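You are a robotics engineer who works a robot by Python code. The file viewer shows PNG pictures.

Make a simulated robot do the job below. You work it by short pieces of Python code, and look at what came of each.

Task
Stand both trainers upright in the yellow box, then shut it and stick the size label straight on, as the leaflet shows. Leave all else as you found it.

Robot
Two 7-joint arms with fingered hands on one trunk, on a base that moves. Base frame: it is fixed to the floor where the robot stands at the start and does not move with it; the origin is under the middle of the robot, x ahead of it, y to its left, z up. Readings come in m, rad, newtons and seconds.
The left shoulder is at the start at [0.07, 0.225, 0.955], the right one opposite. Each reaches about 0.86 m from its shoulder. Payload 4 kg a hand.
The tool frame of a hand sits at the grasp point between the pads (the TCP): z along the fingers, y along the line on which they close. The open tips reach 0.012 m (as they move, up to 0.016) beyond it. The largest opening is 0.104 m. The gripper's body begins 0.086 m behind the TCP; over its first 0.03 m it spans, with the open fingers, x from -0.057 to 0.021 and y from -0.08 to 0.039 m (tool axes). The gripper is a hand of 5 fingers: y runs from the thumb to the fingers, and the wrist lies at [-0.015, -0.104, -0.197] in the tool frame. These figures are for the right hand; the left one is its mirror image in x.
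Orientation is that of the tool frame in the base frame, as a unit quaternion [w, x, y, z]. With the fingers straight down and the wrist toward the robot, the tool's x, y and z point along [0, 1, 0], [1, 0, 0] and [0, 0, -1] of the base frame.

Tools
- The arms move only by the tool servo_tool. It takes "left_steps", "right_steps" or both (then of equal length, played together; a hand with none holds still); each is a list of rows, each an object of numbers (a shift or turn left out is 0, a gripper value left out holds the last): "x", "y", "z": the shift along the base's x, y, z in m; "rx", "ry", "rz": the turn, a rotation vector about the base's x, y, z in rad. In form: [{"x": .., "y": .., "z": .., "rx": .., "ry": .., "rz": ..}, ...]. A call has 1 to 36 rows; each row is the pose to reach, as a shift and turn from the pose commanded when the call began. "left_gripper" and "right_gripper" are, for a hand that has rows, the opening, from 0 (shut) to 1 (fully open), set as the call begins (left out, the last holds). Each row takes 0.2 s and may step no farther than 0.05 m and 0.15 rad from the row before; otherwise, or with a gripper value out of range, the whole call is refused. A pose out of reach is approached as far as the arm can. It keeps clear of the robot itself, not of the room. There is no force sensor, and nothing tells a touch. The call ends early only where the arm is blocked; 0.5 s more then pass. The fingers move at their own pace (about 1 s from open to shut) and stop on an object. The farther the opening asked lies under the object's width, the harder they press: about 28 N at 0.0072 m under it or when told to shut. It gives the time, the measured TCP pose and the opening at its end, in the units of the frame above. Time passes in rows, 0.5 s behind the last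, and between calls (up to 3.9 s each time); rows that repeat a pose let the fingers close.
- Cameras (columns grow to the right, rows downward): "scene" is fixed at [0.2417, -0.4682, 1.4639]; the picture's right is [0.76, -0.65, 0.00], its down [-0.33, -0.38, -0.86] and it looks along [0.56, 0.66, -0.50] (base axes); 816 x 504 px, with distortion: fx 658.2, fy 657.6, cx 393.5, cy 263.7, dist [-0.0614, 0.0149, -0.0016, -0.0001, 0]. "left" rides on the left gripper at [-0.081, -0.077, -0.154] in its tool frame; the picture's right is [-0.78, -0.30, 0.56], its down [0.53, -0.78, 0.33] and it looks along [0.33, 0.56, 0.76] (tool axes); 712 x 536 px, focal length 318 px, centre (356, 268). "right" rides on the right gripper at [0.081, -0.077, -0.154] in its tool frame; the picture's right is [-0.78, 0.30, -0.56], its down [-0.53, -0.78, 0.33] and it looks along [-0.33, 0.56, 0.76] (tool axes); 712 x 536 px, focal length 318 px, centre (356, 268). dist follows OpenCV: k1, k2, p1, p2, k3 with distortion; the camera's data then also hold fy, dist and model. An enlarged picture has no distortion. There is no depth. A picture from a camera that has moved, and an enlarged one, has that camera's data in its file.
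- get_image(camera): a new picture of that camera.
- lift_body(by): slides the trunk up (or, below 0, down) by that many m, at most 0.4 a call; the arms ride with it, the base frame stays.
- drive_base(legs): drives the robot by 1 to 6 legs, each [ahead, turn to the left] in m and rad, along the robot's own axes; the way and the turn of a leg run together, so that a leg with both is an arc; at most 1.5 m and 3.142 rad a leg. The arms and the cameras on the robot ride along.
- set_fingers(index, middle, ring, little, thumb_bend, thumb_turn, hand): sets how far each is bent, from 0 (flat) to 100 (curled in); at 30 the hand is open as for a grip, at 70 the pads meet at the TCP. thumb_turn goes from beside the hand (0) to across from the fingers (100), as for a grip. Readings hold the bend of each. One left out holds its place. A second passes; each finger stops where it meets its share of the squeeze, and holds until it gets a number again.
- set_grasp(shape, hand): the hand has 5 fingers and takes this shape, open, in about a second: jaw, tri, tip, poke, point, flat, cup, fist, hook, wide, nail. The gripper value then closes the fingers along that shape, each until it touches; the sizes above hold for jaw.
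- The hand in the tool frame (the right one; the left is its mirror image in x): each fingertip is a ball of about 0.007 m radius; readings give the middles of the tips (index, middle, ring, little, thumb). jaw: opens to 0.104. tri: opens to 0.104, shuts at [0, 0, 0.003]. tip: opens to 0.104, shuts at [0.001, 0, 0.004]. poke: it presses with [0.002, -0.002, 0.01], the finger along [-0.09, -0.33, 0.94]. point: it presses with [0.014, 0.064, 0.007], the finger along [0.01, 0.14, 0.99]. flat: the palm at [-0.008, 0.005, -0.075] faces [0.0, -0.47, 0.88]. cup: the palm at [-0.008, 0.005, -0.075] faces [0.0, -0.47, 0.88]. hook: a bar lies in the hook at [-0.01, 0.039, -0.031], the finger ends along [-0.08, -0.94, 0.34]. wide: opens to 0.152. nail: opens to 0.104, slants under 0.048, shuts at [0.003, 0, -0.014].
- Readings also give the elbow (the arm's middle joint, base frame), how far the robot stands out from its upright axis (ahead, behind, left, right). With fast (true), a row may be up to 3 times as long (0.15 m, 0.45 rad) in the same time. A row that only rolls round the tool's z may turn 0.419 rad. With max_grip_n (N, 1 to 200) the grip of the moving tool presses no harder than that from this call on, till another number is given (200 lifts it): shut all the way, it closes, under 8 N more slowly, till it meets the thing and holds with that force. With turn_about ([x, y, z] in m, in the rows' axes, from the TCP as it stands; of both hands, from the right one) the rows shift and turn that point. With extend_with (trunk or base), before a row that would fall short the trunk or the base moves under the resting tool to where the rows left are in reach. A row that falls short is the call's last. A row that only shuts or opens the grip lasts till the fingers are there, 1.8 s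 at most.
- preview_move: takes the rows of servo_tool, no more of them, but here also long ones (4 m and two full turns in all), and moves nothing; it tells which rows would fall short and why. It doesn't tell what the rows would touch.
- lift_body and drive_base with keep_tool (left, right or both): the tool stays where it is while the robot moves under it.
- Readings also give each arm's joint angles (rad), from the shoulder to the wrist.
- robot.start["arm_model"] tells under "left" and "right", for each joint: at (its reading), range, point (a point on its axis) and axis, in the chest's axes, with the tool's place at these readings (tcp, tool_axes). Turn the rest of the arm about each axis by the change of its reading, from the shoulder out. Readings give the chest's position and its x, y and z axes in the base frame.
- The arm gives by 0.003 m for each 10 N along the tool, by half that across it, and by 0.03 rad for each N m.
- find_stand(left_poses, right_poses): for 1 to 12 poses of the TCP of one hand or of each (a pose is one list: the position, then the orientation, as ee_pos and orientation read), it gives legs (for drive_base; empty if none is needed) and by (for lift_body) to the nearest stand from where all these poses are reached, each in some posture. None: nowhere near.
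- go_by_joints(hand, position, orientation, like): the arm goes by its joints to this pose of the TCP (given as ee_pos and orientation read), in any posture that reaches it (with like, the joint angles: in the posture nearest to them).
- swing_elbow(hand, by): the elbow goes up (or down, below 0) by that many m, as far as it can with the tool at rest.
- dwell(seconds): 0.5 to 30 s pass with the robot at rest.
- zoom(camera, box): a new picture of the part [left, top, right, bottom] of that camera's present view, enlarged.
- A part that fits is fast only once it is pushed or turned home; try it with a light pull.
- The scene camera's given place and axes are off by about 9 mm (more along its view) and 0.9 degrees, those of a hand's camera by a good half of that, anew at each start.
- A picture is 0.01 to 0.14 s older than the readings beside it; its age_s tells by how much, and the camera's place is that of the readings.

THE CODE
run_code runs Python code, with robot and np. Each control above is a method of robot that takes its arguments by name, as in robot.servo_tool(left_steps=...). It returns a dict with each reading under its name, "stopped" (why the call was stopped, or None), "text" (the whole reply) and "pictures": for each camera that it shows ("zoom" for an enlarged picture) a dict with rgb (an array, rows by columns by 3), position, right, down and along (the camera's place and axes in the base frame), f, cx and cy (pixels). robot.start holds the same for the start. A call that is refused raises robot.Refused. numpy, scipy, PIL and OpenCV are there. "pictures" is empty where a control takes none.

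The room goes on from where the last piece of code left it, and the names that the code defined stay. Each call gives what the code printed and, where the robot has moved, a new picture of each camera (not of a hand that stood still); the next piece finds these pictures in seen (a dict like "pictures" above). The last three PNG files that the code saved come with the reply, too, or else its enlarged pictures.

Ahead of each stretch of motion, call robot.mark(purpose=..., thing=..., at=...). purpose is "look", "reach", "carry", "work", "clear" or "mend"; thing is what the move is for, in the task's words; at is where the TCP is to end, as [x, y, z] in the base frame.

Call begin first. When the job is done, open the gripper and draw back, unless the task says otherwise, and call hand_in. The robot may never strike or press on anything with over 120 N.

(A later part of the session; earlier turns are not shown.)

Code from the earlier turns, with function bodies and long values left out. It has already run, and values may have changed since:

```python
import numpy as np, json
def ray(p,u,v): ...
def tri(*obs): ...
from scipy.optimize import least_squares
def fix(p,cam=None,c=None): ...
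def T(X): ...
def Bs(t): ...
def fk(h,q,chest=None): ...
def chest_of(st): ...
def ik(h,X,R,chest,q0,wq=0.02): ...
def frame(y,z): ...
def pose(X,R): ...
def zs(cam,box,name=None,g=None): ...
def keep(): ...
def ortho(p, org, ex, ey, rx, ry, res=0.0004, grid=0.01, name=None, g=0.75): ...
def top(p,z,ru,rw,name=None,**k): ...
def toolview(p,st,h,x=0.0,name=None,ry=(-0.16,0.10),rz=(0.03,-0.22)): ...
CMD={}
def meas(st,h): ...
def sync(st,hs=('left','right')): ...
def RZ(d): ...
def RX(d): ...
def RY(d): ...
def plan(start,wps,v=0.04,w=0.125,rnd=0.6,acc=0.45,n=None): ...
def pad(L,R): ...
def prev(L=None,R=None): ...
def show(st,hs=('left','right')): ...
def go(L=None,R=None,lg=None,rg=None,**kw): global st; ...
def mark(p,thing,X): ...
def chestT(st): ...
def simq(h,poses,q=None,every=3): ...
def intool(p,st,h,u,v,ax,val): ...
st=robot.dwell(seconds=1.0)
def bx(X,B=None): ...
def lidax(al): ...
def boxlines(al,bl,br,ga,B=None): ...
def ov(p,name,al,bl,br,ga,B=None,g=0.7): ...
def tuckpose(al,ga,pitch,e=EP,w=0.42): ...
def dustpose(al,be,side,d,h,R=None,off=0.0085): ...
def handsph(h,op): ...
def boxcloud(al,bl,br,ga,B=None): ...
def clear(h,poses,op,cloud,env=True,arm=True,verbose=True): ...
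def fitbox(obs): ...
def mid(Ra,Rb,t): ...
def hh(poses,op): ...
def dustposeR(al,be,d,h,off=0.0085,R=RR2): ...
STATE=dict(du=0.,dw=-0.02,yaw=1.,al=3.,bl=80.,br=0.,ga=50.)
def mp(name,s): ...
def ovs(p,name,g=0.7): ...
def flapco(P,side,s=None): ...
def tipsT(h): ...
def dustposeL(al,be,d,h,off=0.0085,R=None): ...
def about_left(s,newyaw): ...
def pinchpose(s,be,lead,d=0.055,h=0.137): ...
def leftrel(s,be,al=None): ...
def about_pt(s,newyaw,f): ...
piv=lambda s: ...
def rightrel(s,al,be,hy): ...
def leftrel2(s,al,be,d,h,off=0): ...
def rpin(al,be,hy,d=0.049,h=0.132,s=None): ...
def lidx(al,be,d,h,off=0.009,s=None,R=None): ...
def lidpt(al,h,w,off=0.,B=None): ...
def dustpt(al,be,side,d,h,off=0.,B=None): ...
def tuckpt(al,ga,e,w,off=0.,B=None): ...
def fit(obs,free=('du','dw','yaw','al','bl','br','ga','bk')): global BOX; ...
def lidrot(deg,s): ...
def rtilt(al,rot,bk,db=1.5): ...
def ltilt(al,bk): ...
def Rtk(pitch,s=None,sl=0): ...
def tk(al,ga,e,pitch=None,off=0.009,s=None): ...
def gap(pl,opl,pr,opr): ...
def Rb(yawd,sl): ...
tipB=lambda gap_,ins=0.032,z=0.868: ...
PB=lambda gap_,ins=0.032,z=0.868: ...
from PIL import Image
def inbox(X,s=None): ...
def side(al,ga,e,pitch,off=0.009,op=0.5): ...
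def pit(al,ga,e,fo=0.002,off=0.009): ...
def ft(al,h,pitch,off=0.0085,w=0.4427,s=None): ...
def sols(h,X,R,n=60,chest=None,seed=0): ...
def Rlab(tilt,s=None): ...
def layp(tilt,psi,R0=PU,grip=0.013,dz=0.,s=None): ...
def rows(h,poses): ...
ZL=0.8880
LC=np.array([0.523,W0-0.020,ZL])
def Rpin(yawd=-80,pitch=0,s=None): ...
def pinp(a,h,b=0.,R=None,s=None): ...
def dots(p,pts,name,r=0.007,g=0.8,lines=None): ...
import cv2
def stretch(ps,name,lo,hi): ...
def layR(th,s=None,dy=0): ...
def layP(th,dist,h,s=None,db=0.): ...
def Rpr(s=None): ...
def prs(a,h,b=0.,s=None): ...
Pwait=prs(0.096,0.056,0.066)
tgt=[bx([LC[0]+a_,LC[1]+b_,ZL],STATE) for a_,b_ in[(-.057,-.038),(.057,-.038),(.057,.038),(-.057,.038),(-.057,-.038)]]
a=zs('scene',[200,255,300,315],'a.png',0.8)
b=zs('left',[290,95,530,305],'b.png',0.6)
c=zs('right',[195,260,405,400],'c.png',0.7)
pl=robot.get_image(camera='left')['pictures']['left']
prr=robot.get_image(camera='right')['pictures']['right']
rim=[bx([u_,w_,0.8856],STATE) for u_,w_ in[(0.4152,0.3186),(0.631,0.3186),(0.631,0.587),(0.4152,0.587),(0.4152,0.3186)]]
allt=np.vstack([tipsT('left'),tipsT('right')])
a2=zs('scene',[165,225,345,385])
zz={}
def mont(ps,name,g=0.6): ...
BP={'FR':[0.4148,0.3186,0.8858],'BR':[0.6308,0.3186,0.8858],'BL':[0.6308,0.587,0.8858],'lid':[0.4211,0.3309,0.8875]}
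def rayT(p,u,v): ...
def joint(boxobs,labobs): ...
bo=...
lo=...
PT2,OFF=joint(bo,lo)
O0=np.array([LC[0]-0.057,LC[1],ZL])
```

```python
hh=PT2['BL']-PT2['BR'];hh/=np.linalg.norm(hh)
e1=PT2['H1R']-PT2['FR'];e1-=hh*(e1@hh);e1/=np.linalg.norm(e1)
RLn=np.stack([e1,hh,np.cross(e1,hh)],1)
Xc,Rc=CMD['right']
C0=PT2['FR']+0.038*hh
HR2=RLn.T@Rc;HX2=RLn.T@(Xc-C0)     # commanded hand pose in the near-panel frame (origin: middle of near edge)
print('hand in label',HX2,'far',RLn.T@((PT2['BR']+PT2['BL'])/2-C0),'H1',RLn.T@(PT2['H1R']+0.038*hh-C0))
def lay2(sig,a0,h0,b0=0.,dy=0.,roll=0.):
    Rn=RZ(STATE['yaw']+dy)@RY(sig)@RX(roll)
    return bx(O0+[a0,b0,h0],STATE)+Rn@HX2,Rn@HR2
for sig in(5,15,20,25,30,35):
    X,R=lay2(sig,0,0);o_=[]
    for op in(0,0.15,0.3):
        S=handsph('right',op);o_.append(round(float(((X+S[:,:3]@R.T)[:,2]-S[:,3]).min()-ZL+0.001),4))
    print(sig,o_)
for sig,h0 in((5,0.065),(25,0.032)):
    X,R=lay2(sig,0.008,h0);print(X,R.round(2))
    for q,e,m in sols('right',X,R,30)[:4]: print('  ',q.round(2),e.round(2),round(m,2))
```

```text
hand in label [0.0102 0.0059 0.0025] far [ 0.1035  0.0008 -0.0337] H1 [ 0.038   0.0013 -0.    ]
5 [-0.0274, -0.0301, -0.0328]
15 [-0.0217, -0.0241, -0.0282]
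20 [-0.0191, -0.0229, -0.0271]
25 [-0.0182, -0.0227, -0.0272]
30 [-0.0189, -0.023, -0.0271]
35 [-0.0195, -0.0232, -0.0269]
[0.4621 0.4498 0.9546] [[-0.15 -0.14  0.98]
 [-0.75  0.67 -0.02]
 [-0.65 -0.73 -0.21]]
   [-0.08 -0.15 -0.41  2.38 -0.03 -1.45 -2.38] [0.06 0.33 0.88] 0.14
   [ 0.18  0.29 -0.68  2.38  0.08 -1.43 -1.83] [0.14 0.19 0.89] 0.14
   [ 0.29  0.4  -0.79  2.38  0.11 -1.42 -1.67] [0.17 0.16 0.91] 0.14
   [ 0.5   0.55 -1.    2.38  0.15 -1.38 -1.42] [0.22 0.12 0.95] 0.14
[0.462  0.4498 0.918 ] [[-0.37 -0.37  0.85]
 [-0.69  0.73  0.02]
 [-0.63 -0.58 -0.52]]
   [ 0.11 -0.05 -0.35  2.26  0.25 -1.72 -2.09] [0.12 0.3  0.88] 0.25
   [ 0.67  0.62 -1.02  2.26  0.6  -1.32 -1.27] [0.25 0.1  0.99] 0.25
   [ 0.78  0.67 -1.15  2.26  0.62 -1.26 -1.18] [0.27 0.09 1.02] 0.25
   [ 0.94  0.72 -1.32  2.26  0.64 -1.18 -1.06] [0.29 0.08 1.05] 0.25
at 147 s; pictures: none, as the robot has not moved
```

```python
FAR=np.array([0.1035,0.0008,-0.0337])
def hov(sig,hf,af=0.114,bf=0.,dy=0.,roll=0.):
    d=RZ(dy)@RY(sig)@RX(roll)@FAR;return lay2(sig,af-d[0],hf-d[2],bf-d[1],dy,roll)
corn=np.array([(PT2[k]-Xc)@Rc for k in('BR','BL','FR')])
for sig in(8,12,15):
    P1=hov(sig,0.018)
    pr=plan((Xc,Rc),[P1],v=0.02,w=0.09)
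    print(sig,len(pr),P1[0],[ (inbox(X+corn@R.T)-O0)[1].round(3).tolist() for X,R in pr[::2]])
    full=pr+plan(P1,[hov(sig,0.0),lay2(20,0.0053,0.028)],v=0.015,w=0.08)
    Pl=full[-1];full+=plan(Pl,[(Pl[0]+RZ(STATE['yaw'])@np.array([-0.035,-0.01,0.004]),Pl[1])],v=0.03)
    prev(R=full);simq('right',full,every=6)
    print('gaps',gap(Pwait,0.22,P1,0),gap(prs(0.094,0),0.22,Pl,0.15))
```

```text
8 10 [0.4698 0.4469 0.9548] [[0.107, 0.014, 0.004], [0.108, 0.019, 0.006], [0.11, 0.026, 0.009], [0.112, 0.032, 0.013], [0.114, 0.037, 0.017]]
21 rows: every row is in reach
right fingertips at the last pose, as now bent (base frame): [[0.523, 0.315, 0.912], [0.533, 0.331, 0.924], [0.539, 0.339, 0.936], [0.536, 0.352, 0.949], [0.528, 0.321, 0.922]]
0 [0.4603 0.4448 0.9465] [ 1.04  0.45 -1.44  2.25 -2.65  1.81  1.69] 0.0 0.0 elb [0.336 0.154 1.052] wr [0.304 0.458 1.107]
6 [0.4675 0.4464 0.9528] [ 0.88  0.62 -1.3   2.34 -2.79  1.45  1.91] 0.0 0.0 elb [0.29  0.102 1.03 ] wr [0.302 0.405 1.098]
12 [0.4682 0.4474 0.9353] [ 0.97  0.71 -1.47  2.33 -2.86  1.23  2.16] 0.0 0.0 elb [0.29  0.079 1.057] wr [0.303 0.389 1.075]
18 [0.4413 0.4502 0.9169] [ 0.97  0.72 -1.45  2.34 -2.69  1.21  2.19] 0.0 0.0 elb [0.287 0.075 1.057] wr [0.302 0.385 1.08 ]
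20 [0.4231 0.4499 0.9189] [ 0.95  0.72 -1.46  2.4  -2.73  1.26  2.22] 0.0 0.0 elb [0.284 0.075 1.053] wr [0.284 0.384 1.082]
gaps 0.049 0.051
12 10 [0.4733 0.4459 0.9608] [[0.107, 0.014, 0.004], [0.108, 0.019, 0.006], [0.11, 0.025, 0.009], [0.112, 0.032, 0.013], [0.114, 0.037, 0.017]]
20 rows: every row is in reach
right fingertips at the last pose, as now bent (base frame): [[0.523, 0.315, 0.912], [0.533, 0.331, 0.924], [0.539, 0.339, 0.936], [0.536, 0.352, 0.949], [0.528, 0.321, 0.922]]
0 [0.4604 0.4448 0.9467] [ 1.04  0.45 -1.44  2.25 -2.65  1.81  1.69] 0.0 0.0 elb [0.336 0.154 1.052] wr [0.305 0.458 1.107]
6 [0.4701 0.4456 0.9573] [ 0.89  0.62 -1.25  2.33 -2.7   1.46  1.89] 0.0 0.0 elb [0.293 0.102 1.033] wr [0.313 0.403 1.11 ]
12 [0.4699 0.4471 0.937 ] [ 0.79  0.67 -1.21  2.31 -2.74  1.28  1.98] 0.0 0.0 elb [0.267 0.086 1.019] wr [0.315 0.386 1.087]
18 [0.4277 0.45   0.9184] [ 0.73  0.68 -1.23  2.38 -2.73  1.32  2.04] 0.0 0.0 elb [0.255 0.084 1.009] wr [0.289 0.385 1.081]
19 [0.4231 0.4499 0.9189] [ 0.73  0.68 -1.23  2.4  -2.74  1.33  2.05] 0.0 0.0 elb [0.254 0.084 1.008] wr [0.284 0.384 1.082]
gaps 0.044 0.051
15 10 [0.4762 0.4452 0.9651] [[0.107, 0.014, 0.004], [0.109, 0.019, 0.006], [0.11, 0.025, 0.009], [0.112, 0.032, 0.013], [0.114, 0.037, 0.017]]
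20 rows: every row is in reach
right fingertips at the last pose, as now bent (base frame): [[0.523, 0.315, 0.912], [0.533, 0.331, 0.924], [0.539, 0.339, 0.936], [0.536, 0.352, 0.949], [0.528, 0.321, 0.922]]
0 [0.4605 0.4448 0.9468] [ 1.05  0.45 -1.44  2.25 -2.64  1.81  1.69] 0.0 0.0 elb [0.336 0.154 1.053] wr [0.305 0.458 1.107]
6 [0.4723 0.4451 0.9606] [ 0.9   0.62 -1.22  2.32 -2.63  1.46  1.88] 0.0 0.0 elb [0.295 0.103 1.036] wr [0.321 0.401 1.119]
12 [0.4716 0.4466 0.939 ] [ 0.79  0.67 -1.18  2.3  -2.67  1.29  1.96] 0.0 0.0 elb [0.268 0.087 1.02 ] wr [0.323 0.384 1.094]
18 [0.4277 0.45   0.9184] [ 0.71  0.68 -1.21  2.38 -2.73  1.32  2.02] 0.0 0.0 elb [0.252 0.085 1.005] wr [0.289 0.385 1.081]
19 [0.4231 0.4499 0.9189] [ 0.71  0.68 -1.22  2.4  -2.74  1.33  2.03] 0.0 0.0 elb [0.251 0.085 1.004] wr [0.284 0.384 1.082]
gaps 0.04 0.051
at 147 s; pictures: scene
```

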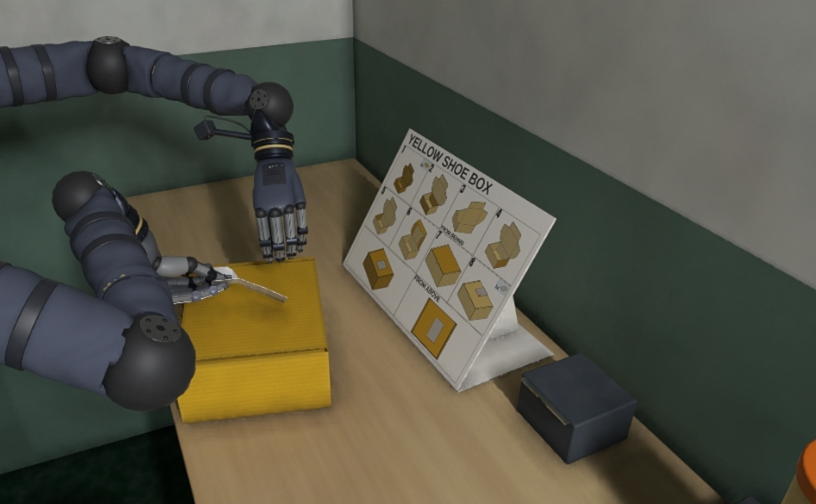

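```python
P1=hov(12,0.018)
pr=plan((Xc,Rc),[(Xc+0.25*(P1[0]-Xc)+[0,0,0.005],mid(Rc,P1[1],0.25)),P1],v=0.02,w=0.09)
mark('mend','size label',P1[0])
r=go(R=pr)
Xr,Rr=meas(st,'right');print((tipsT('right')-Xr)@Rr)
a=zs('scene',[195,245,315,325]);dots(a,[],'a.png',lines=[tgt])
b=zs('left',[290,95,530,305],'b.png',0.6)
c=zs('right',[195,260,405,400],'c.png',0.7)
```

```text
['time: 149.3', "right joints allow a turn about the tool's z of: [0.175, -2.443]"] stopped: None chest z 1.2034
right tcp [0.473  0.4455 0.9596] err [-0.3 -0.4 -1.2] rot [-0.2 -0.2 -0.1] w 0.0 bend [72.0, 71.0, 72.0, 72.0, 73.0, 100.0] 
   q [0.948, 0.696, -1.323, 2.347, -2.726, 1.293, 2.072] elbow [0.2883 0.0807 1.0501]
[[ 0.0058 -0.0009  0.0029]
 [-0.0139  0.0028  0.0041]
 [-0.0272 -0.0002 -0.0001]
 [-0.0417  0.002  -0.0123]
 [-0.004  -0.0013  0.0013]]
at 149 s; pictures: scene, right, a.png, b.png, c.png
```

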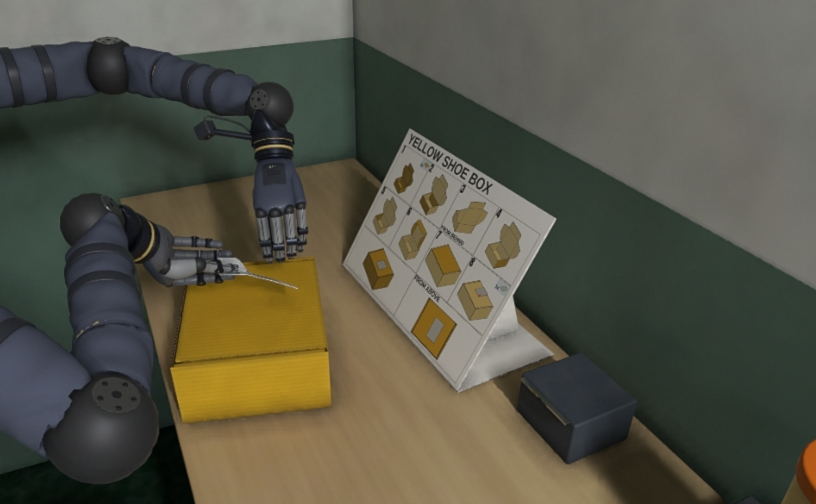

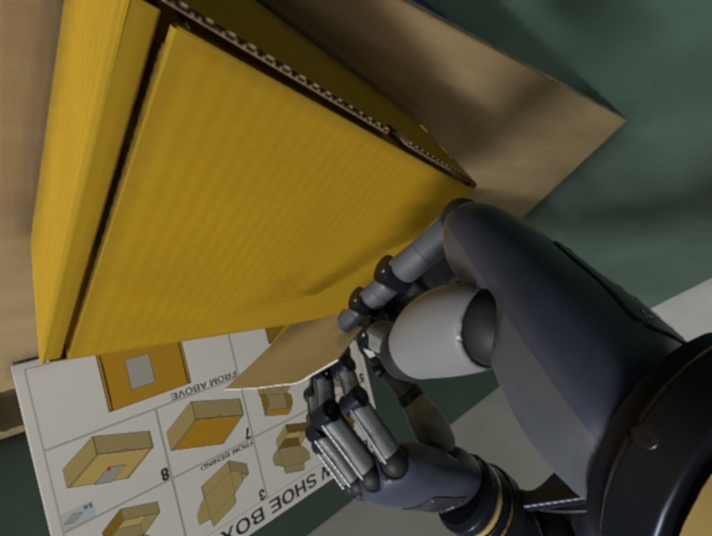

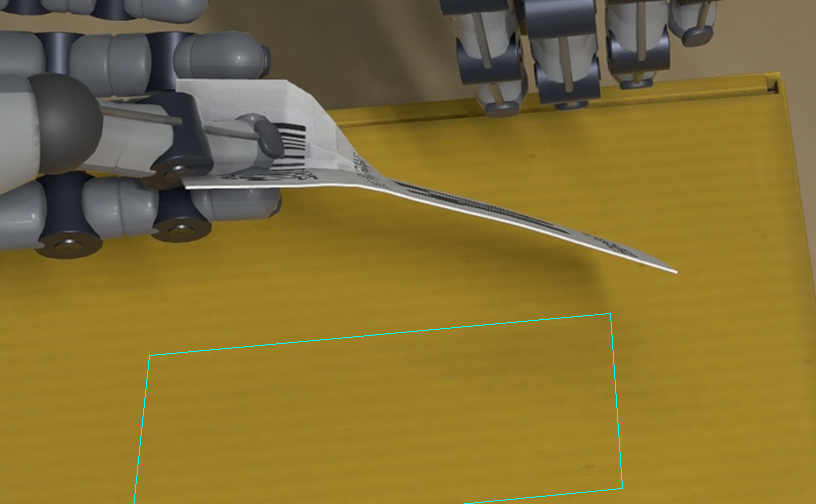

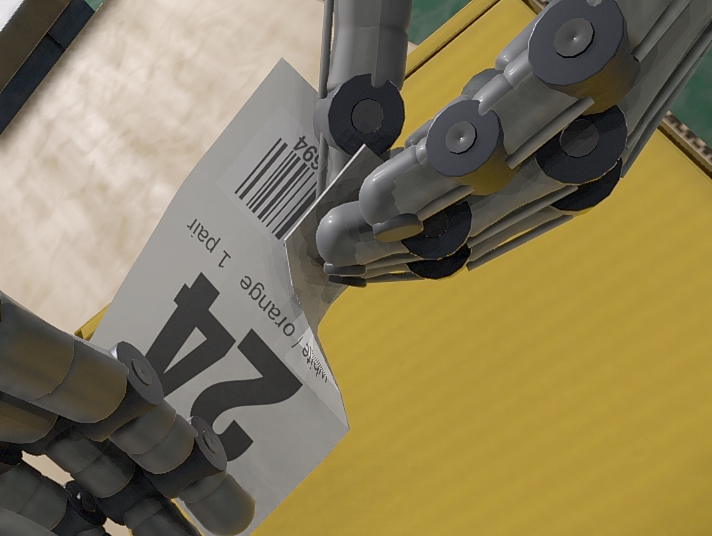

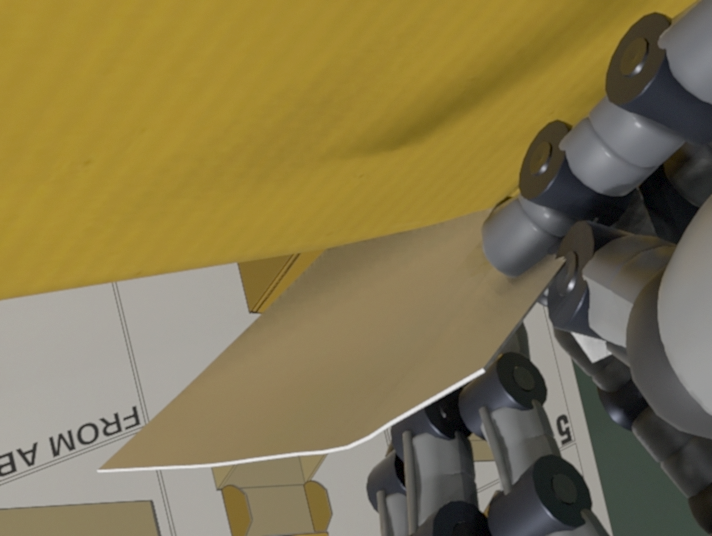

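```python
zz['rBR']=zs('right',[10,330,90,390]);zz['rlid']=zs('right',[135,0,215,60]);zz['rFL']=zs('right',[435,155,515,215])
mont([zz[k] for k in('rBR','rlid','rFL')],'a.png')
b2=zs('left',[300,230,460,350],'b.png',0.6)
```

```text
at 149 s; pictures: a.png, b.png
```

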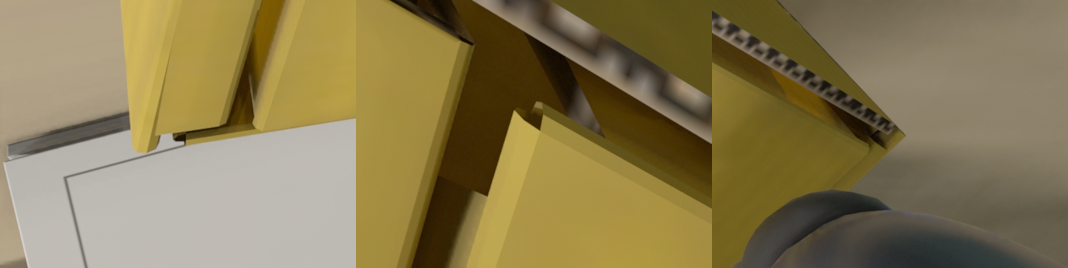

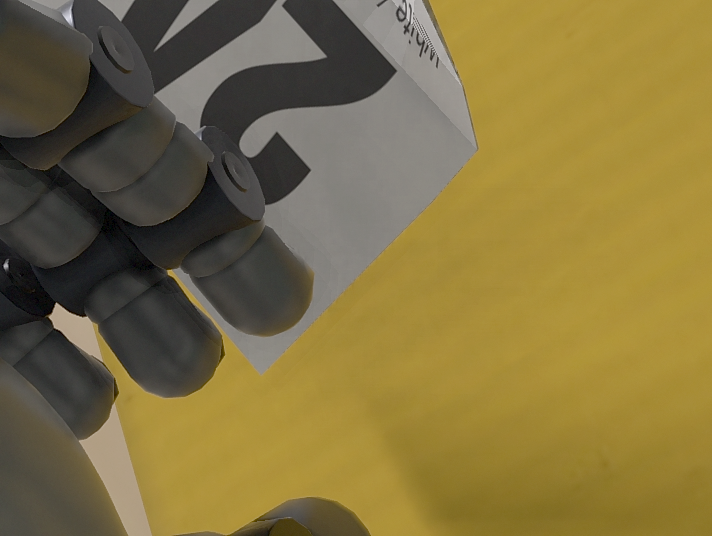

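```python
BP['FL']=[0.4148,0.587,0.8858]
bo=[('BR',zz['rBR'],290,298),('lid',zz['rlid'],352,240),('FL',zz['rFL'],386,268),('BL',zz['lBL'],316,380),('BR',zz['lBR'],174,274),('lid',zz['lFR'],268,292)]
lo={'FR':[(a,185,187),(b,282,57),(c,485,372)],'BR':[(a,677,272),(c,99,469)],'BL':[(b2,263,375),(c,330,248)],'H1R':[(a,362,185),(b,180,193),(c,350,446)]}
PT3,OFF=joint(bo,lo)
def rep(PT):
    for k,v in PT.items(): print(k,inbox(v)-O0)
    for p_,q_ in[('FR','H1R'),('H1R','BR'),('BR','BL')]:
        if p_ in PT and q_ in PT:
            d=inbox(PT[q_])-inbox(PT[p_]);print(p_,q_,np.linalg.norm(d).round(4),'head',np.degrees(np.arctan2(d[1],d[0])).round(1),'slope',np.degrees(np.arcsin(d[2]/np.linalg.norm(d))).round(1))
rep(PT3)
def calib(PT):
    global HR2,HX2,FAR
    hh=PT['BL']-PT['BR'];hh/=np.linalg.norm(hh)
    e1=PT['H1R']-PT['FR'];e1-=hh*(e1@hh);e1/=np.linalg.norm(e1)
    RLn=np.stack([e1,hh,np.cross(e1,hh)],1);Xc,Rc=CMD['right'];C0=PT['FR']+0.038*hh
    HR2=RLn.T@Rc;HX2=RLn.T@(Xc-C0);FAR=RLn.T@((PT['BR']+PT['BL'])/2-C0);print(HX2,FAR,'\n',HR2.round(3))
print('old',HR2.round(3));calib(PT3)
for sig,a0,h0 in((12,0.02,0.065),(20,0.005,0.028),(30,0.005,0.032)):
    X,R=lay2(sig,a0,h0);print(sig,X,R.round(2))
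    S=handsph('right',0.15);P=X+S[:,:3]@R.T;print('low',round(float((P[:58,2]-S[:58,3]).min()-ZL),4),'cam',inbox(P[-2]))
    ss=sols('right',X,R,60);ss.sort(key=lambda t:t[1][2])
    for q,e,m in ss[::max(1,len(ss)//8)]:
        if q[5]<0: q=q.copy();q[4]-=np.pi;q[5]*=-1;q[6]+=np.pi
        print('  ',q.round(2),e.round(2))
```

```text
offs [ 0.004   0.0012 -0.0001  0.0016 -0.0007  0.0019] res mm [1.3 0.4 1.2 0.2 0.2 0.6 0.2 0.5 0.5 0.5 0.5 0.1 0.1 0.8 0.6 0.3]
FR [ 0.0239 -0.0338  0.0913]
BR [ 0.131  -0.032   0.0554]
BL [0.1185 0.0347 0.0216]
H1R [ 0.0627 -0.0284  0.0847]
FR H1R 0.0397 head 7.9 slope -9.5
H1R BR 0.0745 head -3.0 slope -23.2
BR BL 0.0758 head 100.7 slope -26.4
old [[ 0.106 -0.247  0.963]
 [-0.758  0.606  0.239]
 [-0.643 -0.756 -0.123]]
[0.0133 0.0034 0.0022] [ 0.1109 -0.0003 -0.0218] 
 [[-0.013 -0.222  0.975]
 [-0.373  0.906  0.201]
 [-0.928 -0.361 -0.095]]
12 [0.476  0.4435 0.9524] [[-0.3  -0.05  0.95]
 [-0.31  0.95 -0.05]
 [-0.9  -0.31 -0.3 ]]
low 0.046 cam [0.3615 0.3053 0.9482]
   [-0.08  0.04 -0.34  2.35 -2.87  1.15  1.28] [0.06 0.27 0.87]
   [-0.1  -0.01 -0.32  2.35 -2.86  1.17  1.22] [0.06 0.29 0.87]
   [ 0.1   0.39 -0.58  2.35 -2.93  1.05  1.73] [0.12 0.16 0.9 ]
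   [-0.18 -0.39 -0.14  2.35 -2.86  1.29  0.79] [0.03 0.4  0.9 ]
   [ 0.14  0.45 -0.63  2.35 -2.94  1.04  1.81] [0.13 0.14 0.91]
   [ 0.28  0.59 -0.79  2.35 -2.99  1.01  2.03] [0.16 0.11 0.94]
   [ 0.43  0.69 -0.96  2.35 -3.05  0.99  2.23] [0.19 0.08 0.97]
   [ 0.95  0.82 -1.52  2.35 -3.19  0.97  2.74] [0.27 0.05 1.07]
   [ 1.45  0.74 -2.06  2.35 -3.3   1.01  3.19] [0.32 0.07 1.16]
   [ 1.89  0.4  -2.57  2.35  2.86  1.13 -2.49] [0.37 0.16 1.29]
20 [0.4613 0.4474 0.9135] [[-0.42 -0.09  0.91]
 [-0.27  0.96 -0.04]
 [-0.87 -0.26 -0.42]]
low 0.0075 cam [0.347  0.3053 0.9285]
   [-0.11  0.06 -0.34  2.31 -2.83  1.18  1.34] [0.05 0.26 0.87]
   [ 0.02  0.34 -0.53  2.31 -2.86  1.08  1.7 ] [0.1  0.17 0.89]
   [-0.22 -0.4  -0.11  2.31 -2.85  1.33  0.84] [0.02 0.41 0.9 ]
   [-0.22 -0.4  -0.11  2.31 -2.85  1.33  0.84] [0.02 0.41 0.9 ]
   [ 0.25  0.6  -0.81  2.31 -2.93  0.99  2.09] [0.15 0.1  0.94]
   [ 0.36  0.67 -0.93  2.31 -2.96  0.97  2.22] [0.18 0.08 0.96]
   [ 0.57  0.77 -1.17  2.31 -3.03  0.94  2.46] [0.21 0.06 1.  ]
   [ 0.93  0.82 -1.55  2.31 -3.13  0.92  2.8 ] [0.26 0.05 1.06]
   [ 1.28  0.78 -1.94  2.31 -3.23  0.93  3.13] [0.31 0.06 1.13]
   [ 1.78  0.46 -2.5   2.31 -3.4   1.03  3.78] [0.37 0.14 1.25]
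30 [0.4607 0.4476 0.9152] [[-0.56 -0.12  0.82]
 [-0.24  0.97 -0.01]
 [-0.8  -0.2  -0.57]]
low 0.01 cam [0.3511 0.3053 0.9539]
   [ 0.02  0.12 -0.35  2.3  -2.72  1.35  1.55] [0.09 0.24 0.88]
   [-0.07 -0.2  -0.18  2.3  -2.8   1.48  1.22] [0.07 0.34 0.88]
   [-0.09 -0.38 -0.09  2.3  -2.86  1.53  1.04] [0.06 0.4  0.9 ]
   [ 0.24  0.5  -0.65  2.3  -2.69  1.15  1.99] [0.16 0.13 0.92]
   [ 0.32  0.59 -0.75  2.3  -2.69  1.1   2.11] [0.17 0.11 0.94]
   [ 0.5   0.71 -0.95  2.3  -2.72  1.02  2.31] [0.21 0.07 0.98]
   [ 0.52  0.72 -0.98  2.3  -2.73  1.01  2.33] [0.21 0.07 0.98]
   [ 0.92  0.83 -1.43  2.3  -2.82  0.89  2.71] [0.26 0.05 1.06]
   [ 1.1   0.84 -1.62  2.3  -2.88  0.85  2.87] [0.28 0.05 1.1 ]
   [ 1.93  0.43 -2.57  2.3  -3.35  0.82  3.99] [0.36 0.15 1.29]
at 149 s; pictures: none, as the robot has not moved
```

```python
Xc,Rc=CMD['right']
corn=np.array([(PT3[k]-Xc)@Rc for k in('BR','BL','FR')])
for sig,sf in((22,24),(26,26),(30,28)):
    P1=hov(sig,0.009)
    pr=plan((Xc,Rc),[P1],v=0.02,w=0.09)
    print(sig,len(pr),P1[0],[ (inbox(X+corn@R.T)-O0)[1].round(3).tolist() for X,R in pr[::2]])
    full=pr+plan(P1,[hov(sig,0.0),lay2(sf,0.0053,0.028)],v=0.015,w=0.08)
    Pl=full[-1];full+=plan(Pl,[(Pl[0]+RZ(STATE['yaw'])@np.array([-0.035,-0.01,0.008]),Pl[1])],v=0.03)
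    prev(R=full);simq('right',full,every=6)
    print('gaps',gap(Pwait,0.22,P1,0),gap(prs(0.094,0),0.22,Pl,0.15))
```

```text
22 9 [0.4751 0.444  0.9558] [[0.118, 0.035, 0.021], [0.117, 0.035, 0.018], [0.116, 0.036, 0.014], [0.115, 0.037, 0.01], [0.114, 0.038, 0.009]]
19 rows: every row is in reach
right fingertips at the last pose, as now bent (base frame): [[0.526, 0.317, 0.914], [0.538, 0.323, 0.929], [0.541, 0.322, 0.943], [0.539, 0.33, 0.961], [0.53, 0.319, 0.923]]
0 [0.4734 0.4459 0.9607] [ 0.94  0.7  -1.31  2.35 -2.72  1.28  2.08] 0.0 0.0 elb [0.289 0.08  1.052] wr [0.314 0.385 1.105]
6 [0.4749 0.4443 0.9564] [ 0.75  0.77 -1.15  2.35 -2.81  1.05  2.4 ] 0.0 0.0 elb [0.247 0.06  1.026] wr [0.316 0.357 1.088]
12 [0.4653 0.4464 0.9223] [ 0.48  0.71 -0.98  2.32 -2.86  0.99  2.3 ] 0.0 0.0 elb [0.201 0.074 0.976] wr [0.309 0.355 1.054]
18 [0.425  0.4468 0.9206] [ 0.01  0.4  -0.57  2.42 -2.86  1.16  1.81] 0.0 0.0 elb [0.09  0.158 0.895] wr [0.27  0.355 1.053]
gaps 0.034 0.048
26 9 [0.4792 0.4429 0.9613] [[0.118, 0.035, 0.021], [0.118, 0.035, 0.018], [0.116, 0.036, 0.014], [0.115, 0.037, 0.01], [0.114, 0.038, 0.009]]
19 rows: every row is in reach
right fingertips at the last pose, as now bent (base frame): [[0.526, 0.317, 0.913], [0.538, 0.323, 0.928], [0.542, 0.321, 0.942], [0.54, 0.329, 0.96], [0.53, 0.319, 0.923]]
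0 [0.4735 0.4458 0.9608] [ 0.94  0.7  -1.31  2.35 -2.71  1.28  2.08] 0.0 0.0 elb [0.289 0.08  1.052] wr [0.314 0.385 1.106]
6 [0.4785 0.4433 0.9612] [ 0.79  0.77 -1.13  2.33 -2.69  1.06  2.39] 0.0 0.0 elb [0.254 0.06  1.033] wr [0.327 0.355 1.1  ]
12 [0.4663 0.4462 0.9235] [ 0.65  0.78 -1.14  2.31 -2.83  0.96  2.46] 0.0 0.0 elb [0.229 0.059 1.011] wr [0.316 0.353 1.061]
18 [0.4249 0.4469 0.9201] [ 0.21  0.6  -0.78  2.42 -2.86  1.11  2.12] 0.0 0.0 elb [0.144 0.101 0.933] wr [0.274 0.354 1.057]
gaps 0.027 0.048
30 10 [0.4837 0.4417 0.9665] [[0.118, 0.035, 0.021], [0.118, 0.034, 0.018], [0.117, 0.035, 0.014], [0.116, 0.036, 0.011], [0.114, 0.038, 0.009]]
21 rows: every row is in reach
right fingertips at the last pose, as now bent (base frame): [[0.526, 0.317, 0.913], [0.539, 0.323, 0.928], [0.542, 0.321, 0.941], [0.542, 0.328, 0.959], [0.53, 0.319, 0.922]]
0 [0.4736 0.4458 0.961 ] [ 0.95  0.7  -1.31  2.34 -2.71  1.28  2.08] 0.0 0.0 elb [0.29  0.08  1.053] wr [0.315 0.385 1.106]
6 [0.4813 0.4427 0.9652] [ 0.84  0.76 -1.13  2.32 -2.59  1.09  2.34] 0.0 0.0 elb [0.264 0.062 1.042] wr [0.337 0.356 1.112]
12 [0.4773 0.4434 0.9446] [ 0.74  0.78 -1.1   2.3  -2.65  0.99  2.44] 0.0 0.0 elb [0.244 0.058 1.026] wr [0.335 0.348 1.089]
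18 [0.4429 0.4472 0.9157] [ 0.6   0.78 -1.14  2.36 -2.85  0.99  2.48] 0.0 0.0 elb [0.218 0.057 1.004] wr [0.297 0.353 1.057]
20 [0.4247 0.4469 0.9197] [ 0.45  0.74 -1.01  2.42 -2.86  1.06  2.38] 0.0 0.0 elb [0.192 0.066 0.979] wr [0.279 0.353 1.061]
gaps 0.021 0.048
at 149 s; pictures: scene
```

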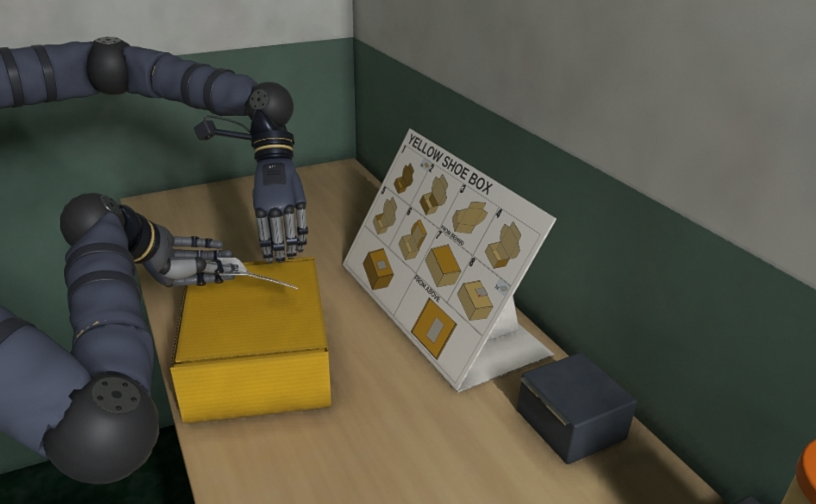

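```python
P1=hov(24,0.011)
pr=plan((Xc,Rc),[P1],v=0.02,w=0.1)
mark('mend','size label',P1[0])
r=go(R=pr)
Xr,Rr=meas(st,'right');print((tipsT('right')-Xr)@Rr)
a=zs('scene',[195,250,315,330]);dots(a,[],'a.png',lines=[tgt])
b=zs('left',[280,105,540,335],'b.png',0.6)
c=zs('right',[195,260,405,400],'c.png',0.7)
```

```text
['time: 151.2', "right joints allow a turn about the tool's z of: [1.047, -3.316]"] stopped: None chest z 1.2022
right tcp [0.476  0.4438 0.9588] err [-1.1  0.3 -1.8] rot [-0.  -0.   0.1] w 0.0 bend [71.0, 70.0, 72.0, 72.0, 72.0, 100.0] 
   q [0.744, 0.78, -1.122, 2.346, -2.758, 1.018, 2.452] elbow [0.2462 0.0595 1.0292]
[[ 0.0058 -0.0009  0.0029]
 [-0.0105  0.0039  0.0053]
 [-0.0272 -0.0002 -0.0001]
 [-0.0417  0.002  -0.0123]
 [-0.0027 -0.0007  0.0012]]
at 151 s; pictures: scene, right, a.png, b.png, c.png
```

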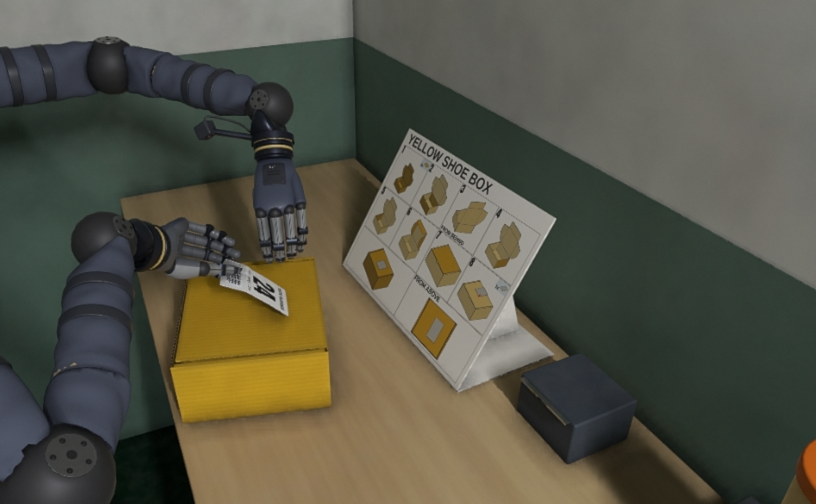

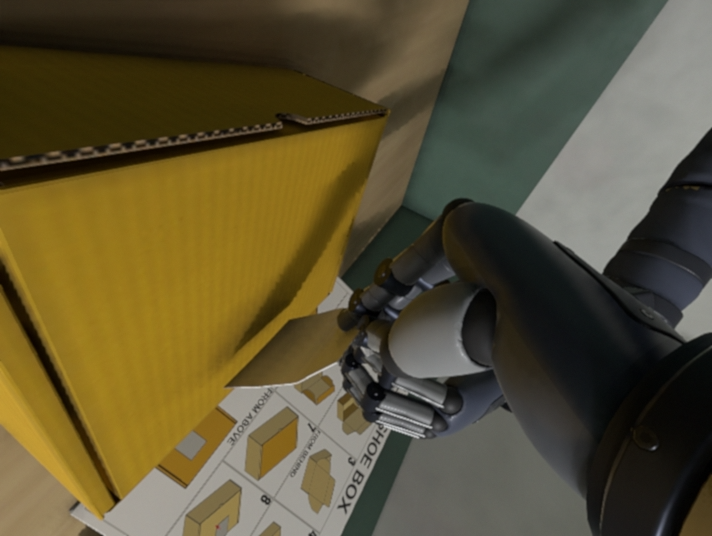

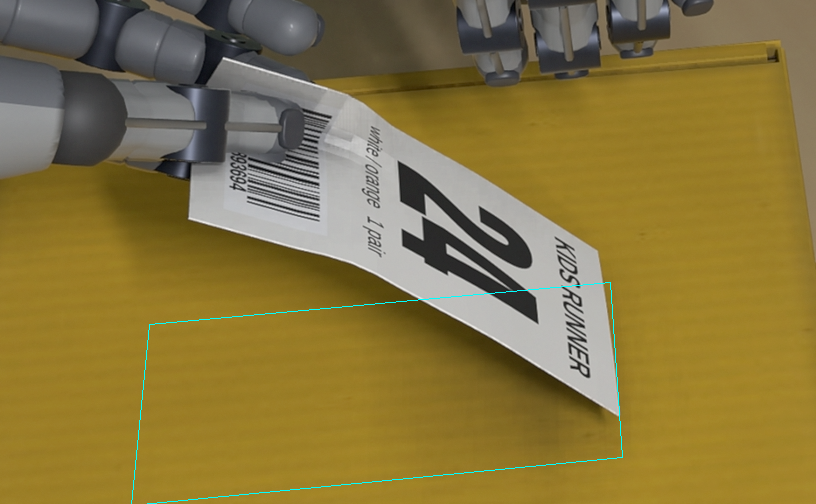

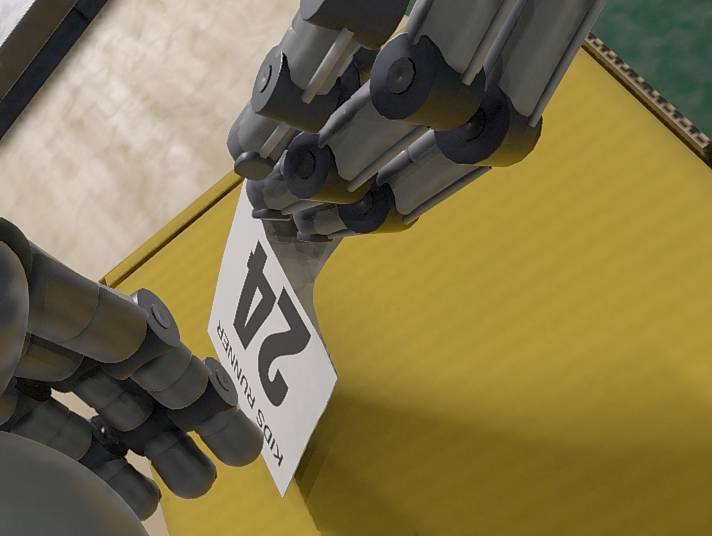

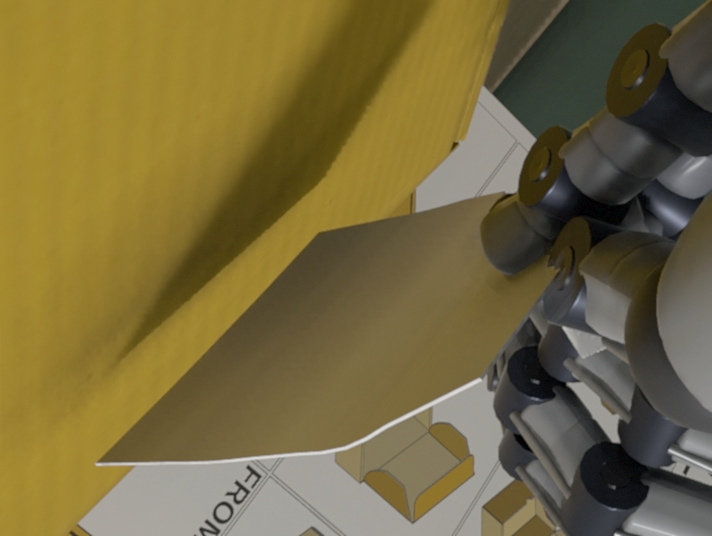

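```python
bo=[('BL',c,463,143),('BL',zz['lBL'],316,380),('BR',zz['lBR'],174,274),('lid',zz['lFR'],268,292)]
zz['rBR']=zs('right',[60,476,140,536]);zz['rFL']=zs('right',[345,85,425,145])
mont([zz[k] for k in('rBR','rFL')],'a.png')
lo={'FR':[(a,189,219),(c,480,379)],'BR':[(a,619,415),(b,208,331),(c,96,464)],'BL':[(a,598,250),(b,283,498),(c,319,233)],'H1R':[(a,355,262),(c,346,448)]}
PT4,OFF=joint(bo,lo);rep(PT4)
```

```text
offs [ 0.0044  0.0014 -0.0004  0.0008 -0.0006  0.0007] res mm [0.6 0.1 0.3 0.1 0.1 0.1 0.3 0.1 0.3 0.5 0.4 0.4 0.  0. ]
FR [ 0.0229 -0.0374  0.077 ]
BR [ 0.1139 -0.0356  0.0105]
BL [0.1112 0.0404 0.0082]
H1R [ 0.0579 -0.0359  0.0606]
FR H1R 0.0386 head 2.3 slope -25.1
H1R BR 0.0752 head 0.3 slope -41.8
BR BL 0.0761 head 92.0 slope -1.7
at 151 s; pictures: a.png
```

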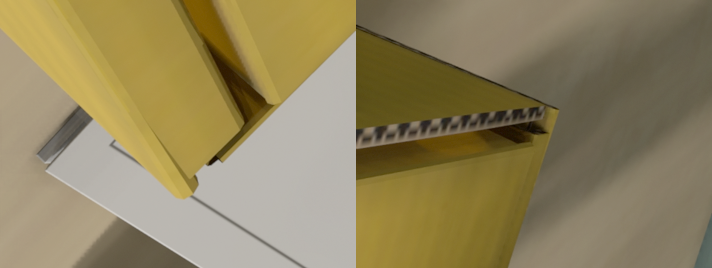

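```python
calib(PT4)
SG=24
def arc(slope,L=0.0753):
    s_=np.radians(slope);return lay2(SG,0.114-L*np.cos(s_)-0.038*np.cos(np.radians(SG)),L*np.sin(s_)+0.038*np.sin(np.radians(SG)))
Play=lay2(SG,0.005,0.028)
wl=[hov(SG,0.003)+(0.006,),arc(38)+(0.008,),arc(28),arc(18),Play+(0.008,)]
pr=plan(CMD['right'],wl,v=0.012,w=0.08,rnd=0.4)
Pw2=prs(0.096,0.03,0.035)
plf=plan(CMD['left'],[Pw2],v=0.012)
plf=[CMD['left']]*(len(pr)-len(plf))+plf
print(len(pr),[gap(l,0.22,r_,0) for l,r_ in zip(plf,pr)])
S=handsph('right',0);print('low',round(float(((Play[0]+S[:58,:3]@Play[1].T)[:,2]-S[:58,3]).min()-ZL),4))
prev(R=pr)
mark('carry','size label',Play[0])
r=go(R=pr)
Xr,Rr=meas(st,'right');print((tipsT('right')-Xr)@Rr)
a=zs('scene',[190,260,310,340]);dots(a,[],'a.png',lines=[tgt])
b=zs('left',[290,115,550,335],'b.png',0.6)
c=zs('right',[195,240,425,410],'c.png',0.7)
```

```text
[0.0133 0.0027 0.0026] [ 0.1106  0.0005 -0.0217] 
 [[-0.003 -0.197  0.98 ]
 [-0.334  0.924  0.185]
 [-0.943 -0.326 -0.069]]
8 [0.03, 0.031, 0.033, 0.037, 0.042, 0.045, 0.047, 0.047]
low 0.0093
8 rows: every row is in reach
right fingertips at the last pose, as now bent (base frame): [[0.561, 0.307, 0.906], [0.572, 0.313, 0.919], [0.575, 0.311, 0.936], [0.573, 0.319, 0.954], [0.564, 0.309, 0.915]]
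['time: 153.1', "right joints allow a turn about the tool's z of: [1.222, -3.142]"] stopped: None chest z 1.2021
right tcp [0.4606 0.4461 0.9119] err [-0.4 -0.8 -1.1] rot [-0.  -0.  -0.1] w 0.0 bend [71.0, 71.0, 72.0, 72.0, 70.0, 100.0] 
   q [0.054, 0.379, -0.564, 2.316, -2.861, 1.075, 1.819] elbow [0.1074 0.1644 0.8926]
[[ 0.0058 -0.0009  0.0029]
 [-0.012   0.0025  0.0039]
 [-0.0272 -0.0002 -0.0001]
 [-0.0417  0.002  -0.0123]
 [-0.0038 -0.0008  0.0004]]
at 153 s; pictures: scene, right, a.png, b.png, c.png
```

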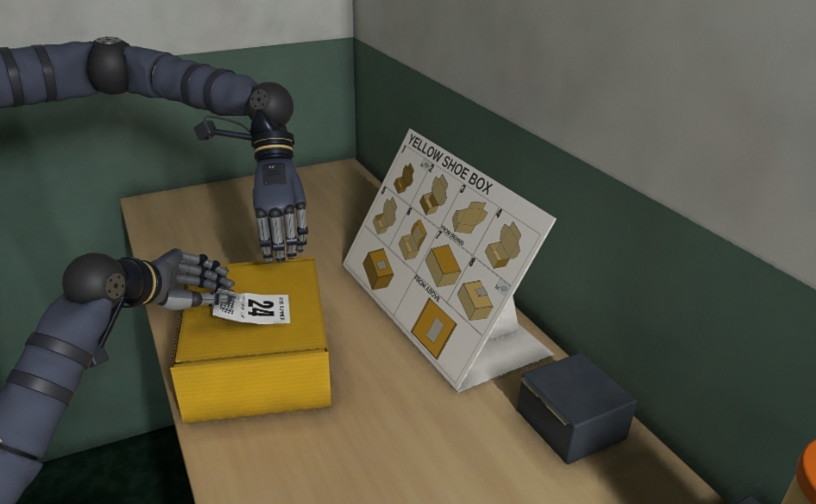

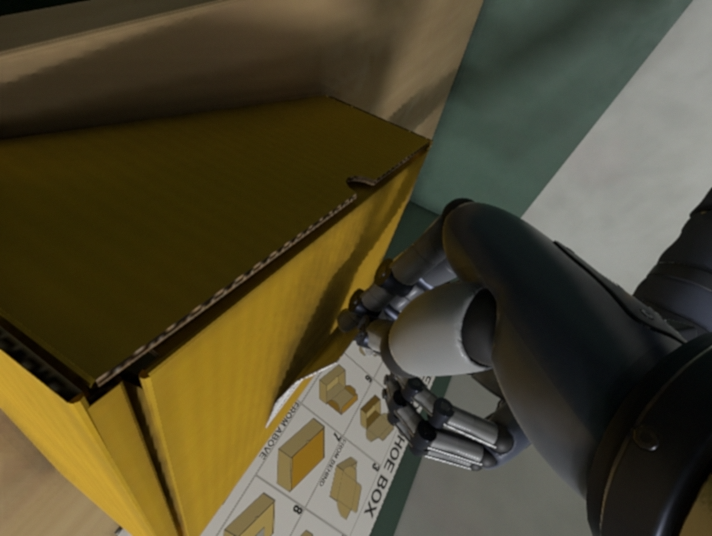

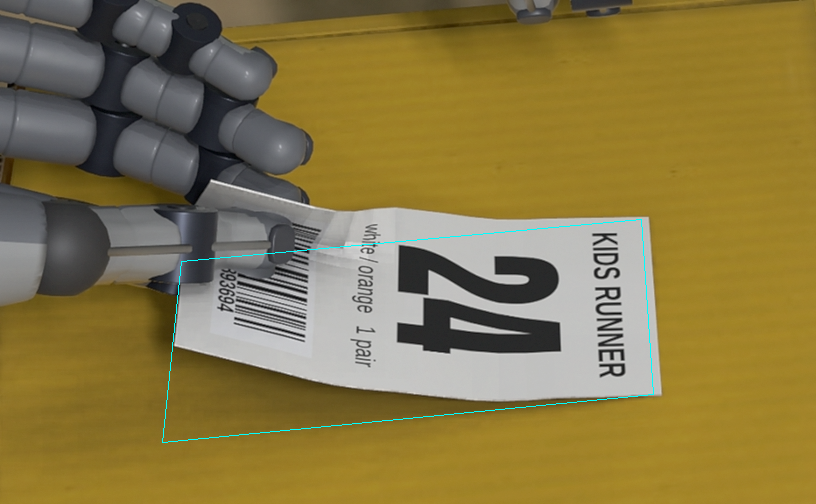

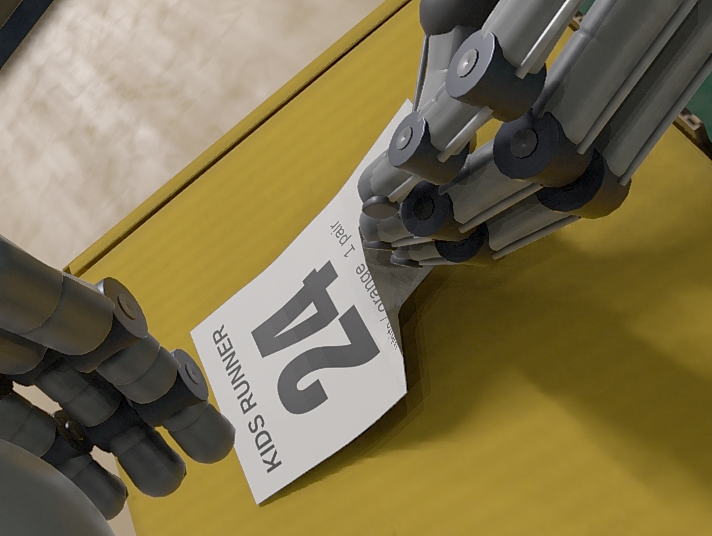

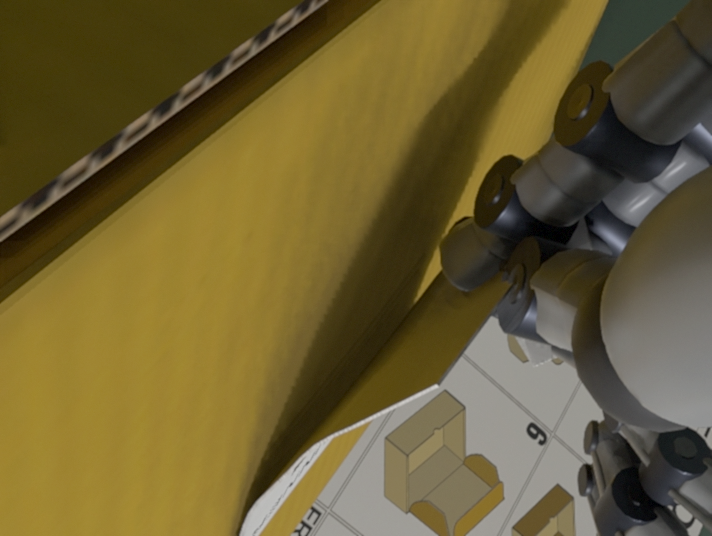

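```python
lo={'BR':[(a,661,395),(b,191,331)],'BL':[(a,649,217),(b,258,503)]}
PT5,OFF=joint(bo[1:],lo);rep(PT5)
OL=np.array([0.0035,0.0012,0])
def prL(a_,h_,b_=0.): X,R=prs(a_,h_,b_);return X-OL,R
wl=[prL(0.0935,0.022,0.006),prL(0.093,0.006)+(0.012,),prL(0.093,-0.003)+(0.004,)]
plf=plan(CMD['left'],wl,v=0.025,rnd=0.5);plf+=[plf[-1]]
print(len(plf),[gap(l,0.22,Play,0) for l in plf])
mark('work','size label',plf[-1][0])
r=go(L=plf)
print(inbox(tipsT('left')+OL)-O0)
a=zs('scene',[160,240,340,380]);dots(a,[],'a.png',lines=[tgt,rim])
b=zs('left',[290,115,610,375],'b.png',0.6)
c=zs('right',[40,300,300,536],'c.png',0.7)
```

```text
offs [ 0.0045  0.0013 -0.0003 -0.      0.     -0.    ] res mm [0.3 0.3 0.2 0.3 0.3 0.5 0.5]
BR [ 0.1154 -0.0376 -0.0007]
BL [0.1154 0.0386 0.    ]
BR BL 0.0762 head 90.0 slope 0.5
10 [0.053, 0.047, 0.045, 0.047, 0.046, 0.045, 0.045, 0.045, 0.045, 0.045]
['time: 155.2', "left joints allow a turn about the tool's z of: [0.873, -0.524]"] stopped: None chest z 1.2018
left tcp [0.5292 0.4247 0.8982] err [0.1 1.1 1.2] rot [-0.1 -0.1  0.1] w 0.0212 bend [61.0, 61.0, 61.0, 61.0, 62.0, 100.0] 
   q [1.44, 0.169, -1.705, 1.166, 2.075, -0.986, -1.056] elbow [0.3884 0.7654 1.1558]
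[[ 0.0864 -0.0165  0.0058]
 [ 0.1044 -0.0175  0.0059]
 [ 0.1195 -0.0175  0.01  ]
 [ 0.1354 -0.0204  0.0227]
 [ 0.093   0.0201  0.0072]]
at 155 s; pictures: scene, left, a.png, b.png, c.png
```

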